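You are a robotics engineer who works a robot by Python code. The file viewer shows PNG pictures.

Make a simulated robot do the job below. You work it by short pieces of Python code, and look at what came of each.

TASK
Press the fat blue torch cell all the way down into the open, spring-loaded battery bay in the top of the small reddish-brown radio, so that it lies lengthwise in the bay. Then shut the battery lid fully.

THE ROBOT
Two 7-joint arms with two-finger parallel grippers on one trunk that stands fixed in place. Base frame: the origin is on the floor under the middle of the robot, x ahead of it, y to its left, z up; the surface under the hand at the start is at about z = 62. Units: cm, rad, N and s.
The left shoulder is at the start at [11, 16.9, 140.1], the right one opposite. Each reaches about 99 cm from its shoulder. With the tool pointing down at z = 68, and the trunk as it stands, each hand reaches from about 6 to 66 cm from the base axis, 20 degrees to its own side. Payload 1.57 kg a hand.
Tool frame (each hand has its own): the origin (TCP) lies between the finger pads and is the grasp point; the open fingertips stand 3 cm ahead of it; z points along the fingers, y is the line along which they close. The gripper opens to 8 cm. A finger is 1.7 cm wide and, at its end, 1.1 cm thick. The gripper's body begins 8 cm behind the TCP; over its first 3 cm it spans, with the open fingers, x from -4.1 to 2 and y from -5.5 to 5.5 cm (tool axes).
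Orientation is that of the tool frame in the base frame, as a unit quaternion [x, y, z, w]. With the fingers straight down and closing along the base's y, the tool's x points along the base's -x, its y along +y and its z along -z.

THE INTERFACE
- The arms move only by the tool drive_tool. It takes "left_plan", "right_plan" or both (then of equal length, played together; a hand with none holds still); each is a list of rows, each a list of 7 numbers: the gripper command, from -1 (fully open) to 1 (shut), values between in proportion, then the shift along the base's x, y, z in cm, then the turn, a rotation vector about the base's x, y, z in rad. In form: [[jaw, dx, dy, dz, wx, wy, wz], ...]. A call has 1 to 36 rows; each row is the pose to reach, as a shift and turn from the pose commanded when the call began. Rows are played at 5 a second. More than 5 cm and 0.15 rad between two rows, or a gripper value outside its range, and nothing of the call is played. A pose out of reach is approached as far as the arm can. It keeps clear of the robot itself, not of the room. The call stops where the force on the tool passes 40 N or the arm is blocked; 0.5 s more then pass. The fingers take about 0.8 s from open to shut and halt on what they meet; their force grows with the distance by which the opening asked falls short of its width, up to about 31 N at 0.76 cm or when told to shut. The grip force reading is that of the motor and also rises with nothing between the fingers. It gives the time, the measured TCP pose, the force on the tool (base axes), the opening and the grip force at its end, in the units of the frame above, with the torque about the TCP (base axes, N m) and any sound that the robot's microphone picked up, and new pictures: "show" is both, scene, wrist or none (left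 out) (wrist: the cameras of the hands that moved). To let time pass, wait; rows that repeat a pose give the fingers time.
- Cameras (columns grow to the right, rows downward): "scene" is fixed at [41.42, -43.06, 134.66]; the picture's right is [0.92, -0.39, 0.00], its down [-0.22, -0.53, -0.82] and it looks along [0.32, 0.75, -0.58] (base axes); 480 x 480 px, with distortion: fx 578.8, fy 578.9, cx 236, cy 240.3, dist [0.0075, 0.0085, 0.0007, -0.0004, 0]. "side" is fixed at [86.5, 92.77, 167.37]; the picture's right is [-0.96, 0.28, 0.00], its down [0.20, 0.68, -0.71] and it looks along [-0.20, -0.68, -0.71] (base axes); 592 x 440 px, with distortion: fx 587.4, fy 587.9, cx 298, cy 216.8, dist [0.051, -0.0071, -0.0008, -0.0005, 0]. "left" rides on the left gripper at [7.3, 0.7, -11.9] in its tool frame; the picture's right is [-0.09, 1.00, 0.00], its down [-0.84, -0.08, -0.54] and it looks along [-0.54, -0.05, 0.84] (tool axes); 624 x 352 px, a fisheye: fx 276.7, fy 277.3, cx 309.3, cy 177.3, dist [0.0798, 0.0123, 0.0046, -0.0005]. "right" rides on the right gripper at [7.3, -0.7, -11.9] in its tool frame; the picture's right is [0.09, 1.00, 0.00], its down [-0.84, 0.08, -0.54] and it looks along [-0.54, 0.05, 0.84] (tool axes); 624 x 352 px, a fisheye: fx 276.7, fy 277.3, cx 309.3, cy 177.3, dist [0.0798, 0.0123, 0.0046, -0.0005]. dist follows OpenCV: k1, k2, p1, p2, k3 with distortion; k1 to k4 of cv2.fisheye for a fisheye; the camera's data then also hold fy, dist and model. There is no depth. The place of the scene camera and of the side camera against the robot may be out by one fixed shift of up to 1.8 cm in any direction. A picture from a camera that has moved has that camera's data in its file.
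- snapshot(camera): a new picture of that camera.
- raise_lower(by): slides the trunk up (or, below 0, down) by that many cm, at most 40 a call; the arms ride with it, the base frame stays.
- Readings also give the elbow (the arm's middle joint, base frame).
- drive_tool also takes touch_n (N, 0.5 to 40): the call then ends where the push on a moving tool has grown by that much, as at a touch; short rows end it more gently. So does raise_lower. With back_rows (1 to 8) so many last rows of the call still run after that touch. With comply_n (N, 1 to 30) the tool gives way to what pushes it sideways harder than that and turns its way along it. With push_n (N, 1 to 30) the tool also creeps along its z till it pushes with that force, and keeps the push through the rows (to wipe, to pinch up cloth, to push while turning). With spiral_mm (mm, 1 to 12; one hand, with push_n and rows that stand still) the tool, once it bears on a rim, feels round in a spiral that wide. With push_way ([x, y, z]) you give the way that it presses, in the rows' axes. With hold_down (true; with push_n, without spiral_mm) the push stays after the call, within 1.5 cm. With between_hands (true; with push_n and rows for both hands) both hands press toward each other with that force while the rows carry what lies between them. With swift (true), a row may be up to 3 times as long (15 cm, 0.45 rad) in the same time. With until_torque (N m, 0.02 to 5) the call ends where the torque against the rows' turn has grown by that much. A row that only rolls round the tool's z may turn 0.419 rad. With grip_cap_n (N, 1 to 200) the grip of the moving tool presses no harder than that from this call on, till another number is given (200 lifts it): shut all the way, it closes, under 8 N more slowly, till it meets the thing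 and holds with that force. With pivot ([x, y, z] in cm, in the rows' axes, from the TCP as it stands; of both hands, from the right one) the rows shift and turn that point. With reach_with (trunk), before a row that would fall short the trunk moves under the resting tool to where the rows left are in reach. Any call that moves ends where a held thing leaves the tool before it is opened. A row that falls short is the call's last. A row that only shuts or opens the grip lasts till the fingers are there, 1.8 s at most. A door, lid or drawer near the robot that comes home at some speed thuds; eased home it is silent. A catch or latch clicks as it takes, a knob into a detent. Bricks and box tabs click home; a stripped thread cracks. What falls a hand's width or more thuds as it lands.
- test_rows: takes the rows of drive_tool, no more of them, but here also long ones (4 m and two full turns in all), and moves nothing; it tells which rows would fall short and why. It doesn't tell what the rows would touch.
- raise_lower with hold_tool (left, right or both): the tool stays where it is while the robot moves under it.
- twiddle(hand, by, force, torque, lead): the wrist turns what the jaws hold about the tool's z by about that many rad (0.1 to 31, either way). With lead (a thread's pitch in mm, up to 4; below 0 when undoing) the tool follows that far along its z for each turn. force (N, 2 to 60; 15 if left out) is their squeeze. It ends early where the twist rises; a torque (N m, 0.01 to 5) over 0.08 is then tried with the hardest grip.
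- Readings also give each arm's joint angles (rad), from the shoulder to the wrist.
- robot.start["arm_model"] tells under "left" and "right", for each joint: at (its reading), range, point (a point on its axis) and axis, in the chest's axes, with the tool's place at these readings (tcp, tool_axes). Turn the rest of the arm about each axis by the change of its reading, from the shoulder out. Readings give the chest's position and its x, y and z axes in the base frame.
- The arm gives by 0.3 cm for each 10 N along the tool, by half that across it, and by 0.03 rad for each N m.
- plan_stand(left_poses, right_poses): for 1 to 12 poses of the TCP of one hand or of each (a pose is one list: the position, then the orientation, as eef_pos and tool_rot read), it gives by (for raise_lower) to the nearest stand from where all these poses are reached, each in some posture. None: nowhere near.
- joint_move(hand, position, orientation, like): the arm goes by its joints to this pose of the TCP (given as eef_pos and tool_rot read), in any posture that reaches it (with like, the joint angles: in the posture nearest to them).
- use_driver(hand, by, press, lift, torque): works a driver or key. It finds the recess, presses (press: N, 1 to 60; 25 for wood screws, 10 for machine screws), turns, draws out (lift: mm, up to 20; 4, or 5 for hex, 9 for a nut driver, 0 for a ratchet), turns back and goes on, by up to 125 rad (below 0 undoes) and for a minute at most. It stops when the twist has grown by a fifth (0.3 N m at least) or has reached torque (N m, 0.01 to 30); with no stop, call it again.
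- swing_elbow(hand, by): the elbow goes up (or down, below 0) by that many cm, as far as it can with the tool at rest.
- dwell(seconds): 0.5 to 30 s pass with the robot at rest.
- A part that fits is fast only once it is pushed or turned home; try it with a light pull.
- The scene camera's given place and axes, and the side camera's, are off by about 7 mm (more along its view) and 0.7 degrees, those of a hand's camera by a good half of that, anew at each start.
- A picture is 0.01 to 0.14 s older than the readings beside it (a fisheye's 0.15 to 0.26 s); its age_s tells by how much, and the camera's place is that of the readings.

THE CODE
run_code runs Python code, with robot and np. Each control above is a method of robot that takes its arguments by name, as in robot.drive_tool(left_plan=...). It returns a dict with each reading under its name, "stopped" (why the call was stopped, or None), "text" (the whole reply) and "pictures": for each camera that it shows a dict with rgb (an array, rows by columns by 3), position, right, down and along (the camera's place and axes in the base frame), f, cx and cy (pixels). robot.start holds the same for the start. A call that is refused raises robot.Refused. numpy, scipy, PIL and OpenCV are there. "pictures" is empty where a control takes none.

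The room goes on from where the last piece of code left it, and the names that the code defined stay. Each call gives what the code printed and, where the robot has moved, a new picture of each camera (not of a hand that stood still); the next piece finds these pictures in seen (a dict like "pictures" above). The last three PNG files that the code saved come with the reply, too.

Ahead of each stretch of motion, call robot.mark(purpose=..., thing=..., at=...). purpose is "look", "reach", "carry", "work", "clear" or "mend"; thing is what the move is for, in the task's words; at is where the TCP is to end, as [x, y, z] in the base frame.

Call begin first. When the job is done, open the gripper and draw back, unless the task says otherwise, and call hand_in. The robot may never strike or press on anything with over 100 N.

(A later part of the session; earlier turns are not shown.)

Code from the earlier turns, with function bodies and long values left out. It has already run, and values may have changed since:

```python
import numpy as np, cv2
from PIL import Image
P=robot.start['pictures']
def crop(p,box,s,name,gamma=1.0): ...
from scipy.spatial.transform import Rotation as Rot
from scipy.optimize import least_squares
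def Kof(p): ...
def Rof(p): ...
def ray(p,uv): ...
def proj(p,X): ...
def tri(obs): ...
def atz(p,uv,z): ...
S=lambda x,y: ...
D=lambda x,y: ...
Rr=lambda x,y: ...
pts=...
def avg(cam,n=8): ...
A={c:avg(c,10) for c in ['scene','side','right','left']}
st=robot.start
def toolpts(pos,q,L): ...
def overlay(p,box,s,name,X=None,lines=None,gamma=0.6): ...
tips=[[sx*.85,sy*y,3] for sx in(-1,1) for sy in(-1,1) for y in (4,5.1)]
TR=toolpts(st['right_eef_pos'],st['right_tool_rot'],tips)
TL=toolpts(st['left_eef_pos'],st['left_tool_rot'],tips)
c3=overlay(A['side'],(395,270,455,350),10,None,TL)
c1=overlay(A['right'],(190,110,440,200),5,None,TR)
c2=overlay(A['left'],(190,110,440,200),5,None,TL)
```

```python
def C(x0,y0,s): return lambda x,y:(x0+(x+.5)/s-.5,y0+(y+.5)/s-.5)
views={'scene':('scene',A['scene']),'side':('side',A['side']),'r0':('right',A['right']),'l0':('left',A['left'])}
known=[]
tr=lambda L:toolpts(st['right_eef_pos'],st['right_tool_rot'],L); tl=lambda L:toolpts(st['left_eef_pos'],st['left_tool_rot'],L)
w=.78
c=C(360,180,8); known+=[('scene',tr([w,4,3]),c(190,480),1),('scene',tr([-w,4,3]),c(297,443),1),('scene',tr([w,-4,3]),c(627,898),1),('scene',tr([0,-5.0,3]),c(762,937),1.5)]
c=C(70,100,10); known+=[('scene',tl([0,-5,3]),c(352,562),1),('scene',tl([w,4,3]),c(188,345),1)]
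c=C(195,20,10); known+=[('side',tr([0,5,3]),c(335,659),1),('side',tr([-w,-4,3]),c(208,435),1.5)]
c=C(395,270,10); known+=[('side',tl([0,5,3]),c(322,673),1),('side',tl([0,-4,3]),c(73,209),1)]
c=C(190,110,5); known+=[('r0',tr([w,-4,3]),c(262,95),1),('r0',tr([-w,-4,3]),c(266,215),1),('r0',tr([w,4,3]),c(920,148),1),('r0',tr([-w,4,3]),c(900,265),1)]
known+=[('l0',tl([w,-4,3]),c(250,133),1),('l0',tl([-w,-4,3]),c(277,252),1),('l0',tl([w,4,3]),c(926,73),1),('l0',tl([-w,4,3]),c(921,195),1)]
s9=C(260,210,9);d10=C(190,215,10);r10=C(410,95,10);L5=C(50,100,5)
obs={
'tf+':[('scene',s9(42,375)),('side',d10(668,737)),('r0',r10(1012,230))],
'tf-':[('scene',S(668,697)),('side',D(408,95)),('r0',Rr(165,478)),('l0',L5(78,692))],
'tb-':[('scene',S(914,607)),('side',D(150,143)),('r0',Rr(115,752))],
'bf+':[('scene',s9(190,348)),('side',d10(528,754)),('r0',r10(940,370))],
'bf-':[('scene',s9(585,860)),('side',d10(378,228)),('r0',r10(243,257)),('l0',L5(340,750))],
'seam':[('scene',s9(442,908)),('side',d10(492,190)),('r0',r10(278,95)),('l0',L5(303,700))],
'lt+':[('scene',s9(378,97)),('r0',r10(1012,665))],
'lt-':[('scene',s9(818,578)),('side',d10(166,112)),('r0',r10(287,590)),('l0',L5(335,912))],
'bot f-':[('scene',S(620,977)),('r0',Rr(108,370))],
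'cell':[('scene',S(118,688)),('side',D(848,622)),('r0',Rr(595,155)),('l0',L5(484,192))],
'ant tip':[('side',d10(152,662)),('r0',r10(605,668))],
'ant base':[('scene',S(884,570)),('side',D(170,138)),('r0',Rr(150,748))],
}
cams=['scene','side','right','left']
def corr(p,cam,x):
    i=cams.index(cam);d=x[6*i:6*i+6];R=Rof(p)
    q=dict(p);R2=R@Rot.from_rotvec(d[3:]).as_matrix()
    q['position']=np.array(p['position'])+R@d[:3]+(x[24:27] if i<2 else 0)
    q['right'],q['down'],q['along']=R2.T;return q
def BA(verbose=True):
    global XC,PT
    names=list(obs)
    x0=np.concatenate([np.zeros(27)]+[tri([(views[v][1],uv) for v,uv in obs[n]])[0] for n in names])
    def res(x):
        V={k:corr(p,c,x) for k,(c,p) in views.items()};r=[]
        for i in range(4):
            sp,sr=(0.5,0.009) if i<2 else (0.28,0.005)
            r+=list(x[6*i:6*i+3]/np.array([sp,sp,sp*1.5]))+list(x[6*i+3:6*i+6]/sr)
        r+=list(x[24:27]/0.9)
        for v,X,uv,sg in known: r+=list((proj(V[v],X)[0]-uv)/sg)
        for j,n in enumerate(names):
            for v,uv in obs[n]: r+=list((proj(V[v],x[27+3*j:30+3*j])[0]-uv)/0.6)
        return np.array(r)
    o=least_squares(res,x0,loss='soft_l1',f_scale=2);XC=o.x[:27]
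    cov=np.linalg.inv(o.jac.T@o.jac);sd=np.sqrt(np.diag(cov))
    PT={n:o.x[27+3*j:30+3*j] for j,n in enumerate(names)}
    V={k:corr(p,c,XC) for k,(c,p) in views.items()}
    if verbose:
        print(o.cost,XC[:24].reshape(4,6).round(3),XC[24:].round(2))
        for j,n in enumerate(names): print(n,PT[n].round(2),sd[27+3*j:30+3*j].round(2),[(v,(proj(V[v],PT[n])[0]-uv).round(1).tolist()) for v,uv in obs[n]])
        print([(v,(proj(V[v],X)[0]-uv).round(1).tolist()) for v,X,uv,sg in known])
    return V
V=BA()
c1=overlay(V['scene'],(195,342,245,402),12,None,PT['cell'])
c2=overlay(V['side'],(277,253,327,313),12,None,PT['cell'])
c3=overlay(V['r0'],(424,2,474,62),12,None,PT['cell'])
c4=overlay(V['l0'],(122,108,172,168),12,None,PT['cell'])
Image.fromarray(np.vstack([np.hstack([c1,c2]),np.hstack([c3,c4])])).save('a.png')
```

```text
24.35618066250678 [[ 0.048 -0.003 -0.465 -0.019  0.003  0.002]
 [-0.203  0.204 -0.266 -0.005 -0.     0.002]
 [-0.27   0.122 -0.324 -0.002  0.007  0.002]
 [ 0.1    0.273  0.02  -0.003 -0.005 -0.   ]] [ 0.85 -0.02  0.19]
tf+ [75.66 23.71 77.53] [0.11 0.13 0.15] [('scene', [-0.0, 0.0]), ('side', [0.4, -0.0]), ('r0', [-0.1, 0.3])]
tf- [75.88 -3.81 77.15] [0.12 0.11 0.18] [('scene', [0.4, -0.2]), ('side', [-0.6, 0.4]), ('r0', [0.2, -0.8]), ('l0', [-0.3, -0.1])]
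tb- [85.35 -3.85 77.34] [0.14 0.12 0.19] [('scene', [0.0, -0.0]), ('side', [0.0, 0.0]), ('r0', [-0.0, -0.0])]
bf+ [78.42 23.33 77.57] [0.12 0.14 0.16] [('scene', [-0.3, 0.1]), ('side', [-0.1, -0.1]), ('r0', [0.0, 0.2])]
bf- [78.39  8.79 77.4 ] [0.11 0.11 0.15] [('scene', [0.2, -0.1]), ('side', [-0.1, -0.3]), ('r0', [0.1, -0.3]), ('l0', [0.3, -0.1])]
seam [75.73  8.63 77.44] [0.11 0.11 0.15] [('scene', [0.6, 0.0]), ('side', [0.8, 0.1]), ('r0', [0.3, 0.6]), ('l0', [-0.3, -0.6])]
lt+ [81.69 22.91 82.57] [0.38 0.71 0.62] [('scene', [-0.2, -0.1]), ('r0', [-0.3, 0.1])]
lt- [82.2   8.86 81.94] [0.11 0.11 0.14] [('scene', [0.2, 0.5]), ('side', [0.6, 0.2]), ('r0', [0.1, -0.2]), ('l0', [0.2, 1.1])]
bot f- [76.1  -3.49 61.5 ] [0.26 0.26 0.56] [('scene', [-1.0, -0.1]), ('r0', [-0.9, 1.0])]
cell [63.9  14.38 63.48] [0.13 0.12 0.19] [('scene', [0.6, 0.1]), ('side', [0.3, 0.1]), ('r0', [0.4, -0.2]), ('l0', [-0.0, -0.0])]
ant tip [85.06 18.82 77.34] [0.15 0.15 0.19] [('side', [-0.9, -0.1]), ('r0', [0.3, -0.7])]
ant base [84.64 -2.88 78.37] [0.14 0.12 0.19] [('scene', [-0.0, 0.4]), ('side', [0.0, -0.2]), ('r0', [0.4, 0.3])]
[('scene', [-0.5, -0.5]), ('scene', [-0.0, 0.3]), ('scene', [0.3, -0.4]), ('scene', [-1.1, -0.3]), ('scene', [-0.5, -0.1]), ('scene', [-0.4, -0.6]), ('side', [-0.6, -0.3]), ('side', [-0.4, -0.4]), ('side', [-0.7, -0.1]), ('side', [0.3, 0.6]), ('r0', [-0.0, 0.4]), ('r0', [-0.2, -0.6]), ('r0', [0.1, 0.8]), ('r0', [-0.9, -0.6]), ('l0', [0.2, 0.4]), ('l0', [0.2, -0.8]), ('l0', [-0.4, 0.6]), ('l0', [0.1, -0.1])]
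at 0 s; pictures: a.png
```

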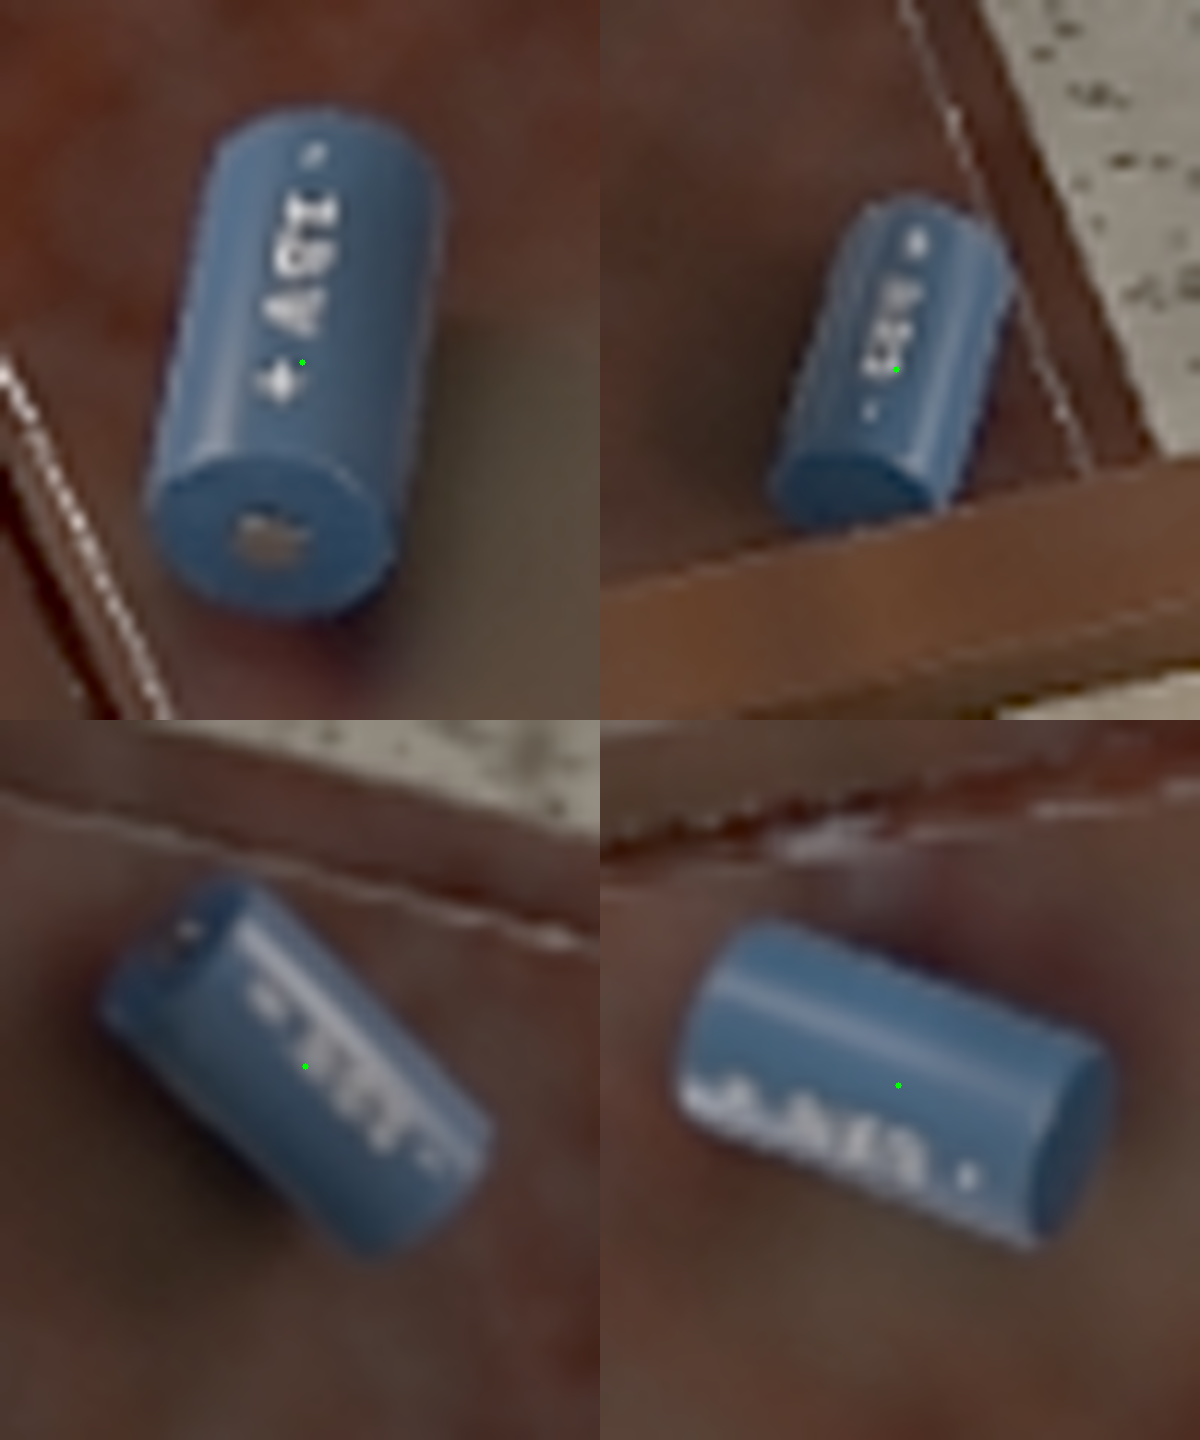

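```python
def atx(p,uv,x,ax=0):
    o,d=ray(p,uv);return (o+d*(x-o[ax])/d[ax]).round(2)
print('plus',atz(V['scene'],C(195,342,12)(272,535),63.5))
print('minus',atz(V['side'],C(277,253,12)(255,497),63.5),atz(V['l0'],C(122,108,12)(470,430),63.5))
print('+ mark',tri([(V['scene'],C(195,342,12)(280,382)),(V['side'],C(277,253,12)(317,241)),(V['r0'],C(424,2,12)(265,280))]))
print('- mark',tri([(V['scene'],C(195,342,12)(314,154)),(V['side'],C(277,253,12)(270,410)),(V['r0'],C(424,2,12)(432,440)),(V['l0'],C(122,108,12)(367,457))]))
print('bay back + top',atz(V['scene'],s9(398,290),77.5),atz(V['r0'],r10(862,572),77.5),atz(V['side'],d10(292,808),77.5))
for x in (81.8,82.0,82.2):
    print(x,'hinge line',atx(V['scene'],s9(415,315),x),atx(V['scene'],s9(820,778),x),'ledge',atx(V['scene'],s9(425,455),x),atx(V['scene'],s9(720,805),x),'floor',atx(V['scene'],s9(420,545),x),atx(V['scene'],s9(665,830),x))
    print('  r0 ledge',atx(V['r0'],r10(320,445),x),atx(V['r0'],r10(675,490),x),'floor',atx(V['r0'],r10(300,400),x),atx(V['r0'],r10(620,447),x))
print('spring tip',tri([(V['scene'],s9(345,487)),(V['r0'],r10(755,415)),(V['side'],d10(396,750))]))
print('spring base',atx(V['scene'],s9(285,385),23.35,1),atx(V['scene'],s9(285,385),80.2),atx(V['r0'],r10(850,440),80.2))
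print('plus contact',tri([(V['side'],d10(285,298)),(V['l0'],L5(395,762))]),atx(V['side'],d10(285,298),8.9,1))
print('side floor end',atx(V['side'],d10(320,365),8.8,1),atx(V['side'],d10(320,268),8.8,1))
print('tab',tri([(V['scene'],s9(655,288)),(V['r0'],r10(640,695))]),tri([(V['scene'],s9(600,225)),(V['r0'],r10(820,710)),(V['side'],d10(205,352))]),tri([(V['scene'],s9(553,248)),(V['side'],d10(255,345))]))
print('lt+',tri([(V['scene'],s9(378,97)),(V['r0'],r10(1012,665)),(V['side'],d10(318,640))]))
# harmonium
print('harm',tri([(V['scene'],(173,228)),(V['side'],D(1030,660))]),tri([(V['scene'],(256,210)),(V['side'],D(585,735))]),tri([(V['scene'],(326,193)),(V['side'],D(128,845))]),atz(V['scene'],(183,317),61.85))
print('edge',atz(V['scene'],S(100,870),61.85),atz(V['side'],D(715,92),61.85),atz(V['side'],(85,233),61.85))
```

```text
plus [62.48 11.84 63.5 ]
minus [65.47 17.02 63.5 ] [65.35 17.   63.5 ]
+ mark (array([63.04, 12.76, 65.07]), [[0.3, 0.6], [-0.1, -0.1], [0.7, -0.1]])
- mark (array([64.91, 16.26, 65.07]), [[0.4, 0.4], [0.2, -0.4], [0.3, 0.1], [0.5, -0.0]])
bay back + top [82.87 23.53 77.5 ] [82.53 23.52 77.5 ] [82.97 23.28 77.5 ]
81.8 hinge line [81.8  21.12 78.9 ] [81.8   7.57 78.98] ledge [81.8  20.34 76.26] [81.8  10.09 76.29] floor [81.8  20.22 74.23] [81.8  11.53 74.51]
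  r0 ledge [81.8  11.66 76.81] [81.8  19.34 76.63] floor [81.8  12.19 74.77] [81.8  19.13 74.87]
82.0 hinge line [82.   21.44 78.61] [82.    7.83 78.7 ] ledge [82.   20.66 75.96] [82.   10.36 75.99] floor [82.   20.54 73.92] [82.   11.8  74.21]
  r0 ledge [82.   11.96 76.31] [82.   19.73 76.12] floor [82.   12.49 74.25] [82.   19.52 74.35]
82.2 hinge line [82.2  21.77 78.33] [82.2   8.09 78.42] ledge [82.2  20.98 75.66] [82.2  10.63 75.7 ] floor [82.2  20.86 73.62] [82.2  12.08 73.9 ]
  r0 ledge [82.2  12.26 75.81] [82.2  20.13 75.62] floor [82.2  12.8  73.72] [82.2  19.91 73.82]
spring tip (array([80.55, 21.05, 75.58]), [[-0.2, -1.0], [-1.1, 0.1], [0.6, 0.2]])
spring base [80.51 23.35 76.11] [80.2  22.81 76.59] [80.2  22.49 76.94]
plus contact (array([80.53,  9.11, 76.01]), [[0.0, 0.4], [-0.4, 0.2]]) [80.5  8.9 75.9]
side floor end [79.96  8.8  73.5 ] [79.68  8.8  76.47]
tab (array([82.49, 14.73, 83.66]), [[0.2, 0.1], [0.2, -0.1]]) (array([82.56, 17.33, 83.85]), [[-1.9, -3.4], [-4.5, 0.9], [1.6, 0.5]]) (array([81.8 , 16.78, 83.33]), [[0.4, -0.1], [0.3, 0.1]])
lt+ (array([81.94, 23.3 , 82.23]), [[-0.1, 0.0], [-0.3, 0.5], [0.5, 0.0]])
harm (array([62.82, 30.74, 81.13]), [[1.4, -0.0], [1.2, -0.0]]) (array([76.87, 29.84, 81.54]), [[-0.1, 0.0], [-0.1, -0.0]]) (array([90.48, 29.94, 81.57]), [[0.4, -0.1], [0.4, 0.1]]) [62.98 30.08 61.85]
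edge [60.45  7.82 61.85] [ 60.78 -16.69  61.85] [109.85 -16.93  61.85]
at 0 s; pictures: none, as the robot has not moved
```

```python
R0=Rot.from_quat([0,1,0,0])
def ori(yaw=0,tilt=0):  # tilt>0: fingers point forward (+x)
    return Rot.from_euler('z',yaw,degrees=True)*Rot.from_euler('y',-tilt,degrees=True)*R0
def pose(p,R): return list(map(float,p))+list(map(float,R.as_quat()))
cellc=np.array([63.93,14.42,63.5]); yawc=-np.degrees(np.arctan2(65.41-62.48,17.01-11.84)); print(yawc)
bayc=np.array([80.5,15.5,75.5])
for t1,t2 in [(0,0),(0,10),(10,10),(15,15)]:
    Ra,Rb=ori(yawc,t1),ori(0,t2)
    ps=[pose(cellc-Ra.apply([0,0,2.1]),Ra),pose(bayc-Rb.apply([0,0,2.1]),Rb),pose(np.array([84.5,16,81])-Rb.apply([0,0,3]),Rb),pose([80,16,90],Rb)]
    r=robot.plan_stand(left_poses=ps);print(t1,t2,r['text'])
    p0=np.array(st['left_eef_pos']);Q0=Rot.from_quat(st['left_tool_rot'])
    rows=[[-1,*(np.array(p[:3])-p0),*(Rot.from_quat(p[3:])*Q0.inv()).as_rotvec()] for p in [pose([60,16,85],Ra),ps[0],pose([66,15,85],Rb),ps[3],ps[1],ps[3],ps[2]]]
    print(robot.test_rows(left_plan=rows)['text'])
```

```text
-29.541578403204934
0 0 by: None
left hand would fall short: row 2, 3, 4, 5, 6, 7 (row 2: the arm can't take that pose from this posture; short by 3.6 cm and 0.0 rad; no clear posture reaches the last pose from here; with reach_with the robot looks for a place from which the rows are in reach)
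0 10 by: None
left hand would fall short: row 2, 4, 5, 6, 7 (row 2: the arm can't take that pose from this posture; short by 3.6 cm and 0.0 rad; no clear posture reaches the last pose from here; it does with the tool turned by [0.0, -0.524, 0.0] rad about the base axes; with reach_with the robot looks for a place from which the rows are in reach)
10 10 by: None
left hand would fall short: row 4, 5, 6, 7 (row 4: the arm can't take that pose from this posture; short by 4.5 cm and 0.0 rad; no clear posture reaches the last pose from here; it does with the tool turned by [0.0, -0.524, 0.0] rad about the base axes; with reach_with the robot looks for a place from which the rows are in reach)
15 15 by: None
left hand would fall short: row 4, 5, 6, 7 (row 4: the arm can't take that pose from this posture; short by 2.2 cm and 0.0 rad; no clear posture reaches the last pose from here; it does with the tool turned by [0.0, -0.524, 0.0] rad about the base axes; with reach_with the robot looks for a place from which the rows are in reach)
at 0 s; pictures: scene, side
```

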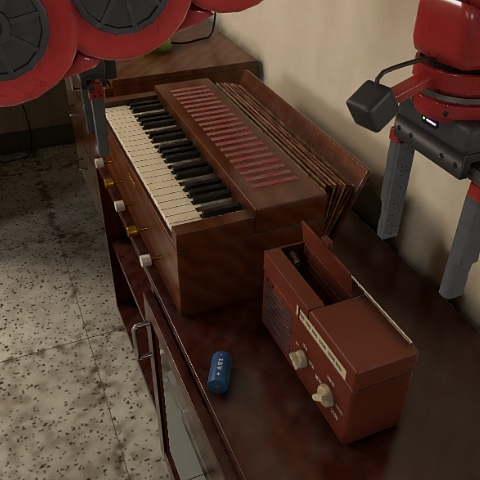

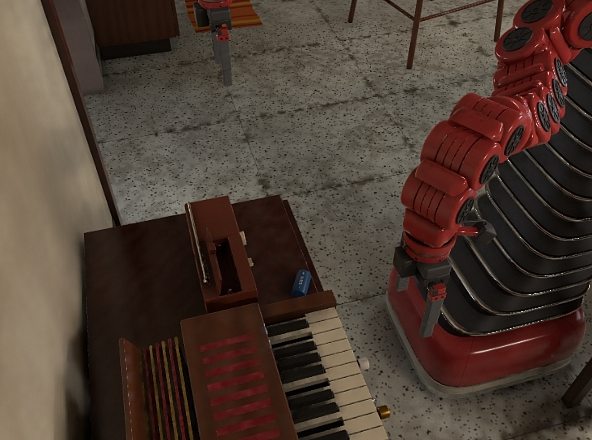

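```python
for t in (0,10,20,25,30,35):
    Ra,Rb=ori(yawc,t),ori(0,t)
    ps={'cell':pose(cellc-Ra.apply([0,0,2.1]),Ra),'bay':pose(bayc-Rb.apply([0,0,2.1]),Rb),'above':pose(np.array([79.5,15.5,81])-Rb.apply([0,0,2.1]),Rb),'lid':pose(np.array([84,16,82])-Rb.apply([0,0,3]),Rb)}
    for k,p in ps.items():
        r=robot.plan_stand(left_poses=[p])
        rows=[[-1,*(np.array(q[:3])-p0),*(Rot.from_quat(q[3:])*Q0.inv()).as_rotvec()] for q in [pose([60,16,85],Ra),p]]
        print(t,k,r['text'],'|',robot.test_rows(left_plan=rows)['text'][:170])
```

```text
0 cell by: -30.0 | left hand would fall short: row 2 (row 2: the arm can't take that pose from this posture; short by 3.6 cm and 0.0 rad; the last pose is in reach with the trunk moved by -
0 bay by: None | left hand would fall short: row 2 (row 2: the arm can't take that pose from this posture; short by 11.7 cm and 0.279 rad; no clear posture reaches the last pose from here
0 above by: None | left hand would fall short: row 2 (row 2: the arm can't take that pose from this posture; short by 9.2 cm and 0.227 rad; no clear posture reaches the last pose from here;
0 lid by: None | left hand would fall short: row 2 (row 2: the arm can't take that pose from this posture; short by 13.3 cm and 0.279 rad; no clear posture reaches the last pose from here
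10 cell by: -20.0 | every row is in reach
10 bay by: None | left hand would fall short: row 2 (row 2: the arm can't take that pose from this posture; short by 7.6 cm and 0.175 rad; no clear posture reaches the last pose from here;
10 above by: None | left hand would fall short: row 2 (row 2: the arm can't take that pose from this posture; short by 4.8 cm and 0.122 rad; no clear posture reaches the last pose from here;
10 lid by: None | left hand would fall short: row 2 (row 2: the arm can't take that pose from this posture; short by 8.7 cm and 0.192 rad; no clear posture reaches the last pose from here;
20 cell by: -20.0 | every row is in reach
20 bay by: -40.0 | left hand would fall short: row 2 (row 2: the arm can't take that pose from this posture; short by 3.9 cm and 0.087 rad; the last pose is in reach with the trunk moved by
20 above by: -30.0 | left hand would fall short: row 2 (row 2: the arm can't take that pose from this posture; short by 0.8 cm and 0.017 rad; the last pose is in reach with the trunk moved by
20 lid by: None | left hand would fall short: row 2 (row 2: the arm can't take that pose from this posture; short by 4.4 cm and 0.105 rad; no clear posture reaches the last pose from here;
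25 cell by: -20.0 | every row is in reach
25 bay by: -30.0 | left hand would fall short: row 2 (row 2: the arm can't take that pose from this posture; short by 2.3 cm and 0.052 rad; the last pose is in reach with the trunk moved by
25 above by: -20.0 | every row is in reach
25 lid by: -30.0 | left hand would fall short: row 2 (row 2: the arm can't take that pose from this posture; short by 2.5 cm and 0.052 rad; the last pose is in reach with the trunk moved by
30 cell by: -20.0 | every row is in reach
30 bay by: -30.0 | left hand would fall short: row 2 (row 2: the arm can't take that pose from this posture; short by 0.9 cm and 0.017 rad; the last pose is in reach with the trunk moved by
30 above by: -20.0 | every row is in reach
30 lid by: -30.0 | left hand would fall short: row 2 (row 2: the arm can't take that pose from this posture; short by 0.7 cm and 0.017 rad; the last pose is in reach with the trunk moved by
35 cell by: -20.0 | every row is in reach
35 bay by: -20.0 | every row is in reach
35 above by: -20.0 | every row is in reach
35 lid by: -20.0 | every row is in reach
at 0 s; pictures: scene, side
```

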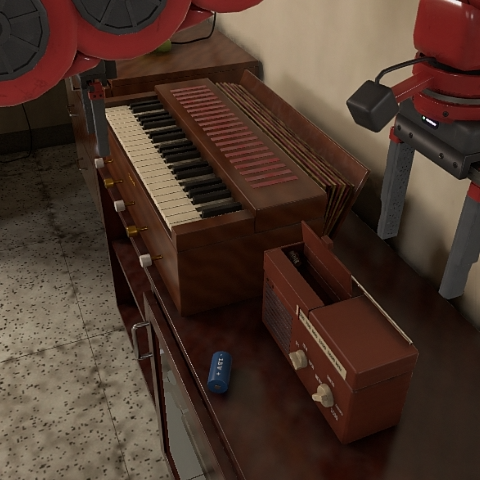

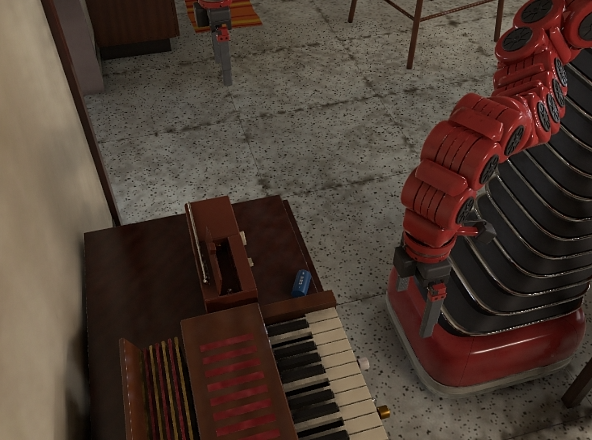

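```python
AM=st['arm_model']
def fk(hand,q,chest,cax=None,allp=False):
    m=AM[hand];cax=np.array(st['chest axes']).T if cax is None else cax
    Rr_=np.eye(3);t=np.zeros(3);ps=[]
    for a,p,ax,qq in zip(m['at'],m['point'],m['axis'],q):
        p=np.array(p);ps.append(Rr_@p+t)
        Rj=Rot.from_rotvec(np.array(ax)*(qq-a)).as_matrix()
        t=Rr_@(p-Rj@p)+t;Rr_=Rr_@Rj
    X=cax@(Rr_@np.array(m['tcp'])+t)+chest;Rt=cax@Rr_@np.array(m['tool_axes']).T
    if allp: return np.array(ps)@cax.T+chest
    return X,Rt
ch=np.array(st['chest position'])
print(fk('left',st['left_joint angles'],ch))
def ik(hand,p,chest,q0):
    m=AM[hand];lo,hi=np.array(m['range']).T;lo=lo+.02;hi=hi-.02
    Rg=Rot.from_quat(p[3:])
    def f(q):
        X,Rt=fk(hand,q,chest);return np.r_[X-p[:3],30*(Rot.from_matrix(Rt)*Rg.inv()).as_rotvec(),0.05*(q-q0)]
    o=least_squares(f,np.clip(q0,lo+1e-3,hi-1e-3),bounds=(lo,hi));return o.x,np.linalg.norm(o.fun[:6])
q0=np.array(st['left_joint angles'])
for dz in (0,-10,-15,-20,-25,-30):
  for t in (15,20,25):
    Ra,Rb=ori(yawc,t),ori(0,t)
    ps={'cell':pose(cellc-Ra.apply([0,0,2.1]),Ra),'bay':pose(bayc-Rb.apply([0,0,2.1]),Rb),'lid':pose(np.array([84,16,81.5])-Rb.apply([0,0,3]),Rb)}
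    out=[]
    for k,p in ps.items():
        q,e=ik('left',np.array(p),ch+[0,0,dz],q0);out.append(f"{k} {e:.1f} {q.round(2).tolist() if k!='cell' else ''}")
    print(dz,t,out)
```

```text
(array([54.67661644, 45.33059579, 94.39736018]), array([[-1.00001851e+00,  1.52278489e-03,  2.04658428e-03],
       [ 1.51723117e-03,  9.99999340e-01,  4.17991273e-04],
       [-2.04596615e-03,  5.20047134e-04, -1.00002001e+00]]))
0 15 ['cell 3.1 ', 'bay 9.6 [-0.23, 0.31, 0.11, 0.18, 0.1, -0.42, 0.07]', 'lid 10.2 [-0.22, 0.35, 0.11, 0.18, 0.09, -0.45, 0.05]']
0 20 ['cell 2.4 ', 'bay 8.3 [-0.23, 0.3, 0.11, 0.18, 0.1, -0.39, 0.08]', 'lid 8.8 [-0.22, 0.34, 0.11, 0.18, 0.09, -0.43, 0.06]']
0 25 ['cell 1.9 ', 'bay 7.2 [-0.24, 0.29, 0.11, 0.18, 0.09, -0.37, 0.09]', 'lid 7.5 [-0.22, 0.34, 0.11, 0.18, 0.08, -0.4, 0.06]']
-10 15 ['cell 0.0 ', 'bay 6.8 [-0.23, 0.36, 0.11, 0.18, 0.08, -0.49, 0.06]', 'lid 8.4 [-0.22, 0.41, 0.11, 0.18, 0.07, -0.51, 0.04]']
-10 20 ['cell 0.0 ', 'bay 5.3 [-0.23, 0.36, 0.11, 0.18, 0.08, -0.46, 0.06]', 'lid 6.9 [-0.22, 0.4, 0.11, 0.18, 0.07, -0.49, 0.04]']
-10 25 ['cell 0.0 ', 'bay 4.0 [-0.23, 0.35, 0.11, 0.18, 0.08, -0.43, 0.06]', 'lid 5.4 [-0.22, 0.4, 0.11, 0.18, 0.06, -0.47, 0.04]']
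-15 15 ['cell 0.0 ', 'bay 5.9 [-0.23, 0.39, 0.11, 0.18, 0.07, -0.52, 0.05]', 'lid 8.1 [-0.22, 0.43, 0.11, 0.18, 0.05, -0.54, 0.03]']
-15 20 ['cell 0.0 ', 'bay 4.4 [-0.23, 0.39, 0.11, 0.18, 0.07, -0.49, 0.05]', 'lid 6.5 [-0.22, 0.43, 0.11, 0.18, 0.05, -0.52, 0.03]']
-15 25 ['cell 0.0 ', 'bay 3.0 [-0.23, 0.38, 0.11, 0.18, 0.07, -0.47, 0.05]', 'lid 4.9 [-0.22, 0.43, 0.11, 0.18, 0.05, -0.5, 0.03]']
-20 15 ['cell 0.0 ', 'bay 5.4 [-0.23, 0.42, 0.11, 0.18, 0.06, -0.55, 0.04]', 'lid 8.1 [-0.22, 0.46, 0.11, 0.18, 0.04, -0.57, 0.03]']
-20 20 ['cell 0.0 ', 'bay 3.9 [-0.23, 0.42, 0.11, 0.18, 0.05, -0.53, 0.04]', 'lid 6.5 [-0.22, 0.46, 0.11, 0.18, 0.04, -0.55, 0.03]']
-20 25 ['cell 0.0 ', 'bay 2.4 [-0.23, 0.42, 0.11, 0.18, 0.05, -0.5, 0.05]', 'lid 4.8 [-0.22, 0.46, 0.11, 0.18, 0.04, -0.53, 0.03]']
-25 15 ['cell 0.0 ', 'bay 5.4 [-0.23, 0.45, 0.11, 0.18, 0.04, -0.58, 0.03]', 'lid 8.5 [-0.22, 0.49, 0.11, 0.18, 0.02, -0.6, 0.02]']
-25 20 ['cell 0.0 ', 'bay 3.8 [-0.23, 0.45, 0.11, 0.18, 0.04, -0.56, 0.04]', 'lid 6.8 [-0.22, 0.49, 0.11, 0.18, 0.02, -0.58, 0.02]']
-25 25 ['cell 0.0 ', 'bay 2.2 [-0.23, 0.45, 0.11, 0.18, 0.04, -0.53, 0.04]', 'lid 5.1 [-0.22, 0.49, 0.11, 0.18, 0.02, -0.55, 0.02]']
-30 15 ['cell 0.5 ', 'bay 5.6 [-0.23, 0.48, 0.11, 0.18, 0.02, -0.61, 0.03]', 'lid 9.2 [-0.22, 0.52, 0.11, 0.18, -0.0, -0.62, 0.01]']
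-30 20 ['cell 0.0 ', 'bay 4.0 [-0.23, 0.48, 0.11, 0.18, 0.02, -0.59, 0.03]', 'lid 7.5 [-0.22, 0.52, 0.11, 0.18, -0.0, -0.6, 0.01]']
-30 25 ['cell 0.0 ', 'bay 2.4 [-0.23, 0.48, 0.11, 0.18, 0.02, -0.56, 0.03]', 'lid 5.8 [-0.23, 0.52, 0.11, 0.18, -0.0, -0.58, 0.01]']
at 0 s; pictures: none, as the robot has not moved
```

```python
import re
for dz in (10,15,20,25,30,35):
  for t in (15,20,25,30):
    Ra,Rb=ori(yawc,t),ori(0,t)
    ps={'bay':pose(bayc-Rb.apply([0,0,2.1]),Rb),'bay+1':pose(bayc+[1,0,-1]-Rb.apply([0,0,2.1]),Rb),'lid':pose(np.array([84,16,81.5])-Rb.apply([0,0,3]),Rb)}
    out=[]
    for k,p in ps.items():
        rows=[[-1,*(np.array(q[:3])+[0,0,dz]-p0),*(Rot.from_quat(q[3:])*Q0.inv()).as_rotvec()] for q in [pose([60,16,85],Ra),p]]
        tx=robot.test_rows(left_plan=rows)['text'];m=re.search(r'short by ([\d.]+)',tx)
        out.append((k,m.group(1) if m else 'ok'))
    print(dz,t,out)
```

```text
10 15 [('bay', '28.2'), ('bay+1', '28.2'), ('lid', '28.2')]
10 20 [('bay', '28.2'), ('bay+1', '28.2'), ('lid', '28.2')]
10 25 [('bay', '28.0'), ('bay+1', '28.0'), ('lid', '28.0')]
10 30 [('bay', 'ok'), ('bay+1', 'ok'), ('lid', 'ok')]
15 15 [('bay', '29.1'), ('bay+1', '29.1'), ('lid', '29.1')]
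15 20 [('bay', '29.1'), ('bay+1', '29.1'), ('lid', '29.1')]
15 25 [('bay', '29.1'), ('bay+1', '29.1'), ('lid', '29.1')]
15 30 [('bay', '29.1'), ('bay+1', '29.1'), ('lid', '29.1')]
20 15 [('bay', '30.7'), ('bay+1', '30.7'), ('lid', '30.7')]
20 20 [('bay', '30.7'), ('bay+1', '30.7'), ('lid', '30.7')]
20 25 [('bay', '30.7'), ('bay+1', '30.7'), ('lid', '30.7')]
20 30 [('bay', '30.7'), ('bay+1', '30.7'), ('lid', '30.7')]
25 15 [('bay', '32.7'), ('bay+1', '32.7'), ('lid', '32.7')]
25 20 [('bay', '32.7'), ('bay+1', '32.7'), ('lid', '32.7')]
25 25 [('bay', '32.7'), ('bay+1', '32.7'), ('lid', '32.7')]
25 30 [('bay', '32.7'), ('bay+1', '32.7'), ('lid', '32.7')]
30 15 [('bay', '35.4'), ('bay+1', '35.4'), ('lid', '35.4')]
30 20 [('bay', '35.4'), ('bay+1', '35.4'), ('lid', '35.4')]
30 25 [('bay', '35.4'), ('bay+1', '35.4'), ('lid', '35.4')]
30 30 [('bay', '35.4'), ('bay+1', '35.4'), ('lid', '35.4')]
35 15 [('bay', '38.7'), ('bay+1', '38.7'), ('lid', '38.7')]
35 20 [('bay', '38.7'), ('bay+1', '38.7'), ('lid', '38.7')]
35 25 [('bay', '38.7'), ('bay+1', '38.7'), ('lid', '38.7')]
35 30 [('bay', '38.7'), ('bay+1', '38.7'), ('lid', '38.7')]
at 0 s; pictures: scene, side
```

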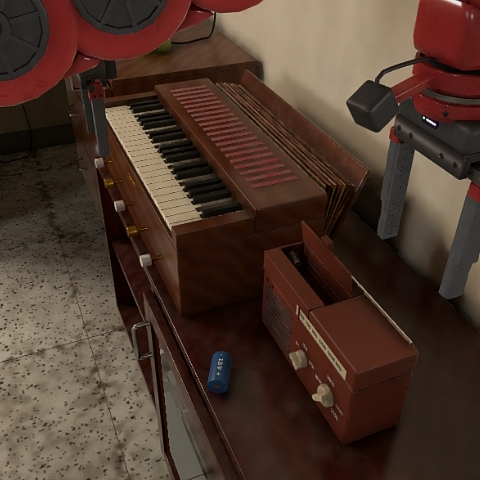

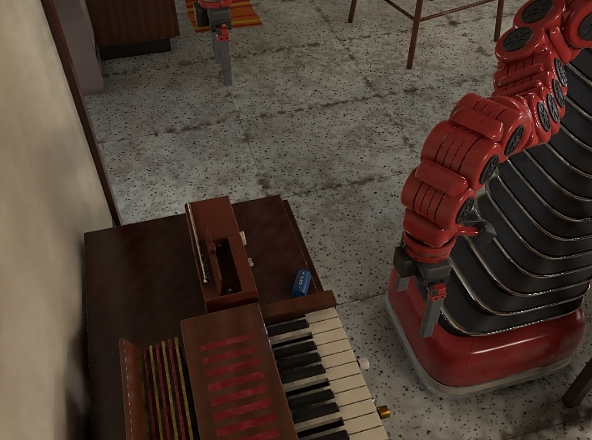

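```python
print(tx)
for dz in (10,15,20,25,30,35):
  for t in (15,20,25,30):
    Ra,Rb=ori(yawc,t),ori(0,t)
    ps={'bay':pose(bayc-Rb.apply([0,0,2.1]),Rb),'bay+1':pose(bayc+[1,0,-1]-Rb.apply([0,0,2.1]),Rb),'lid':pose(np.array([84,16,81.5])-Rb.apply([0,0,3]),Rb)}
    out=[]
    for k,p in ps.items():
        p[2]+=dz
        rows=[[-1,*(np.array(q[:3])-p0),*(Rot.from_quat(q[3:])*Q0.inv()).as_rotvec()] for q in [pose([60,16,85],Ra),p]]
        tx=robot.test_rows(left_plan=rows)['text'];m=re.search(r'short by ([\d.]+)',tx)
        out.append((k,m.group(1) if m else 'ok'))
    print(dz,t,out)
```

```text
left hand would fall short: row 1, 2 (row 1: joint 3, 6 at its end (1 is at the shoulder); short by 38.7 cm and 0.716 rad; another posture of the arm reaches the last pose; with reach_with the robot looks for a place from which the rows are in reach)
10 15 [('bay', '2.5'), ('bay+1', '3.8'), ('lid', '4.9')]
10 20 [('bay', '0.4'), ('bay+1', '1.7'), ('lid', '2.3')]
10 25 [('bay', 'ok'), ('bay+1', 'ok'), ('lid', 'ok')]
10 30 [('bay', 'ok'), ('bay+1', 'ok'), ('lid', 'ok')]
15 15 [('bay', '1.5'), ('bay+1', '2.8'), ('lid', '4.6')]
15 20 [('bay', 'ok'), ('bay+1', '0.4'), ('lid', '1.8')]
15 25 [('bay', 'ok'), ('bay+1', 'ok'), ('lid', 'ok')]
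15 30 [('bay', 'ok'), ('bay+1', 'ok'), ('lid', 'ok')]
20 15 [('bay', '0.8'), ('bay+1', '2.1'), ('lid', '4.7')]
20 20 [('bay', 'ok'), ('bay+1', 'ok'), ('lid', '1.5')]
20 25 [('bay', 'ok'), ('bay+1', 'ok'), ('lid', 'ok')]
20 30 [('bay', 'ok'), ('bay+1', 'ok'), ('lid', 'ok')]
25 15 [('bay', '0.4'), ('bay+1', '1.7'), ('lid', '5.3')]
25 20 [('bay', 'ok'), ('bay+1', 'ok'), ('lid', '2.0')]
25 25 [('bay', 'ok'), ('bay+1', 'ok'), ('lid', 'ok')]
25 30 [('bay', 'ok'), ('bay+1', 'ok'), ('lid', 'ok')]
30 15 [('bay', '0.7'), ('bay+1', '1.9'), ('lid', '6.2')]
30 20 [('bay', 'ok'), ('bay+1', 'ok'), ('lid', '2.9')]
30 25 [('bay', 'ok'), ('bay+1', 'ok'), ('lid', 'ok')]
30 30 [('bay', 'ok'), ('bay+1', 'ok'), ('lid', 'ok')]
35 15 [('bay', '1.4'), ('bay+1', '2.6'), ('lid', '7.8')]
35 20 [('bay', 'ok'), ('bay+1', 'ok'), ('lid', '4.5')]
35 25 [('bay', 'ok'), ('bay+1', 'ok'), ('lid', '1.1')]
35 30 [('bay', 'ok'), ('bay+1', 'ok'), ('lid', 'ok')]
at 0 s; pictures: scene, side
```

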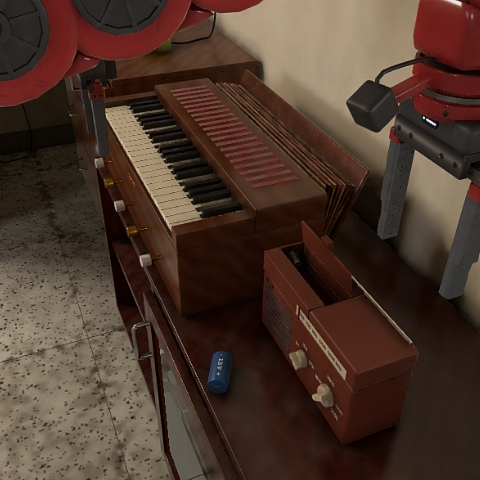

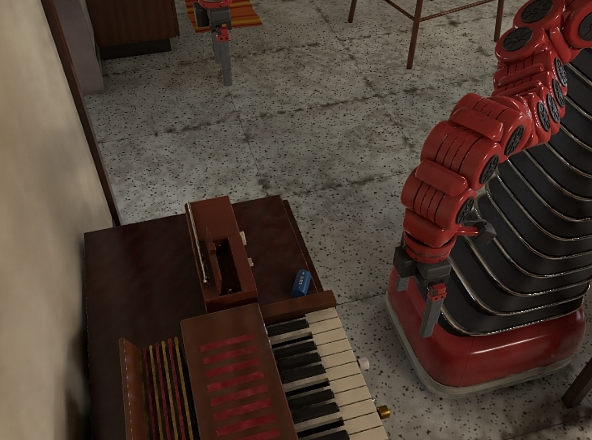

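```python
from scipy.spatial.transform import Slerp
from scipy.interpolate import PchipInterpolator
last=dict(st)
def cur(): return np.array(last['left_eef_pos']),Rot.from_quat(last['left_tool_rot'])
def mkrows(wps,n,j0,ease=True,base=None):
    p0,Q0=base if base else cur()
    Ps=np.array([p0]+[w[0] for w in wps],float);Qs=[Q0]+[w[1] for w in wps];J=[j0]+[w[2] for w in wps]
    W=np.array([(q*Q0.inv()).as_rotvec() for q in Qs])
    d=np.maximum(np.linalg.norm(np.diff(Ps,axis=0),axis=1),25*np.linalg.norm(np.diff(W,axis=0),axis=1))+1e-6
    s=np.r_[0,np.cumsum(d)]/d.sum()
    f=PchipInterpolator(s,np.c_[J,Ps-p0,W])
    u=np.arange(1,n+1)/n
    if ease: u=0.3*u+0.7*(3*u**2-2*u**3)
    R=f(u);R[:,0]=R[:,0].clip(-1,1);return R.tolist()
def rep(r):
    global last
    last=r
    print('t',r['time'],'stopped',r['stopped'],'pos',r['left_eef_pos'],'F',r['left_contact_force'],'T',r['left_ft_torque'],'w',r['left_width'],'gf',r['left_gripper_force'],'q',r['left_joint angles'],{k:v for k,v in r.items() if 'sound' in k or 'hear' in k})
def drive(rows,**kw):
    r=robot.drive_tool(left_plan=rows,**kw);rep(r);return r
TILT=24
Ra=ori(yawc,TILT)
goff=np.array([0.25,0,2.1])
pg=cellc-Ra.apply(goff)
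pre=pg-Ra.apply([0,0,6.5])
print(pg,pre)
rows=mkrows([(pre+[0,0,12],Ra,-1)],13,-1)
rows=mkrows([([56.5,31,91],ori(yawc*.45,TILT*.6),-1),(pre+[0,0,12],Ra,-1)],13,-1)
tx=robot.test_rows(left_plan=rows)['text'];print(tx)
if tx.startswith('every'):
    robot.mark(purpose='reach',thing='fat blue torch cell',at=pg.round(2).tolist())
    r=drive(rows)
```

```text
[63.38558946 14.7285344  65.52012962] [61.0854987  16.03206747 71.4581751 ]
every row is in reach
t 4.0 stopped None pos [61.08, 15.93, 83.7] F [0.1, -0.6, -0.9] T [-0.02, 0.03, -0.02] w 7.99 gf 0.1 q [-0.223, 0.101, 0.447, 0.426, 1.004, -0.513, -0.169] {}
at 4 s; pictures: scene, left, side
```

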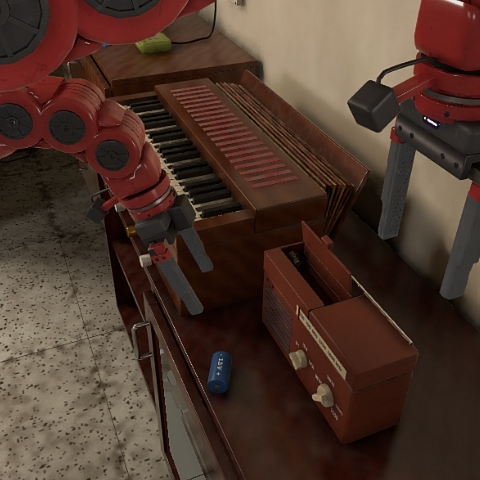

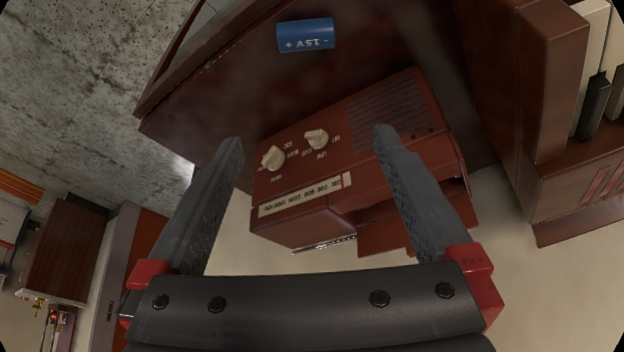

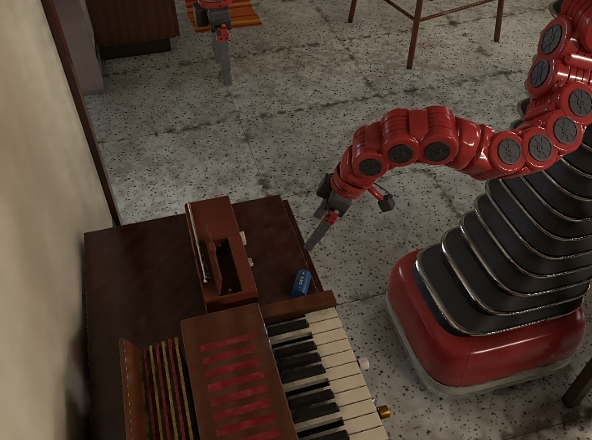

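```python
print(r['text'])
A1={c:avg(c,6) for c in ['left','scene','side']};st1=dict(last)
def cyl(c,a,L=6.0,R=1.65):
    a=np.array(a,float);a/=np.linalg.norm(a);u=np.cross(a,[0,0,1.]);u/=np.linalg.norm(u);v=np.cross(a,u);ls=[]
    for s in(-1,1):
        ps=[c+s*L/2*a+R*(np.cos(t)*u+np.sin(t)*v) for t in np.linspace(0,2*np.pi,25)]
        ls+=list(zip(ps[:-1],ps[1:]))
    return ls
ax=Ra.apply([0,1,0])
l1=corr(A1['left'],'left',XC)
overlay(l1,(255,0,355,70),10,'a.png',lines=cyl(cellc,ax))
overlay(l1,(230,110,500,280),5,'b.png',X=np.array(list(PT.values())))
T1=toolpts(last['left_eef_pos'],last['left_tool_rot'],[[sx*.78,sy*y,3] for sx in(-1,1) for sy in(-1,1) for y in (4,5.0)])
overlay(corr(A1['scene'],'scene',XC),(150,230,250,330),9,'c.png',X=T1)
```

```text
time: 4.0
left_eef_pos: [61.08, 15.93, 83.7]
left_tool_rot: [0.25, 0.946, -0.053, 0.201]
left_contact_force: [0.1, -0.6, -0.9]
left_ft_torque: [-0.02, 0.03, -0.02]
left_width: 7.99
left_gripper_force: 0.1
left_joint angles: [-0.223, 0.101, 0.447, 0.426, 1.004, -0.513, -0.169]
left_elbow: [33.83, 27.42, 103.5]
right_eef_pos: [72.75, -12.61, 105.95]
right_tool_rot: [0.0, 1.0, 0.0, -0.001]
right_contact_force: [0.6, 0.3, 0.0]
right_ft_torque: [0.03, 0.0, 0.04]
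right_width: 7.99
right_gripper_force: 0.1
right_joint angles: [-0.234, 0.592, 0.108, 0.012, -0.045, -0.606, 0.012]
right_elbow: [52.96, -12.79, 132.02]
left joints allow a turn about the tool's z of: [2.793, -4.014]
trunk travel left (down, up): [-71.5, 17.5]
chest position: [0.46, -0.01, 131.48]
chest axes: [[1.0, 0.0, -0.0032], [0.0, 1.0, -0.0004], [0.0032, 0.0004, 1.0]]
at 4 s; pictures: a.png, b.png, c.png
```

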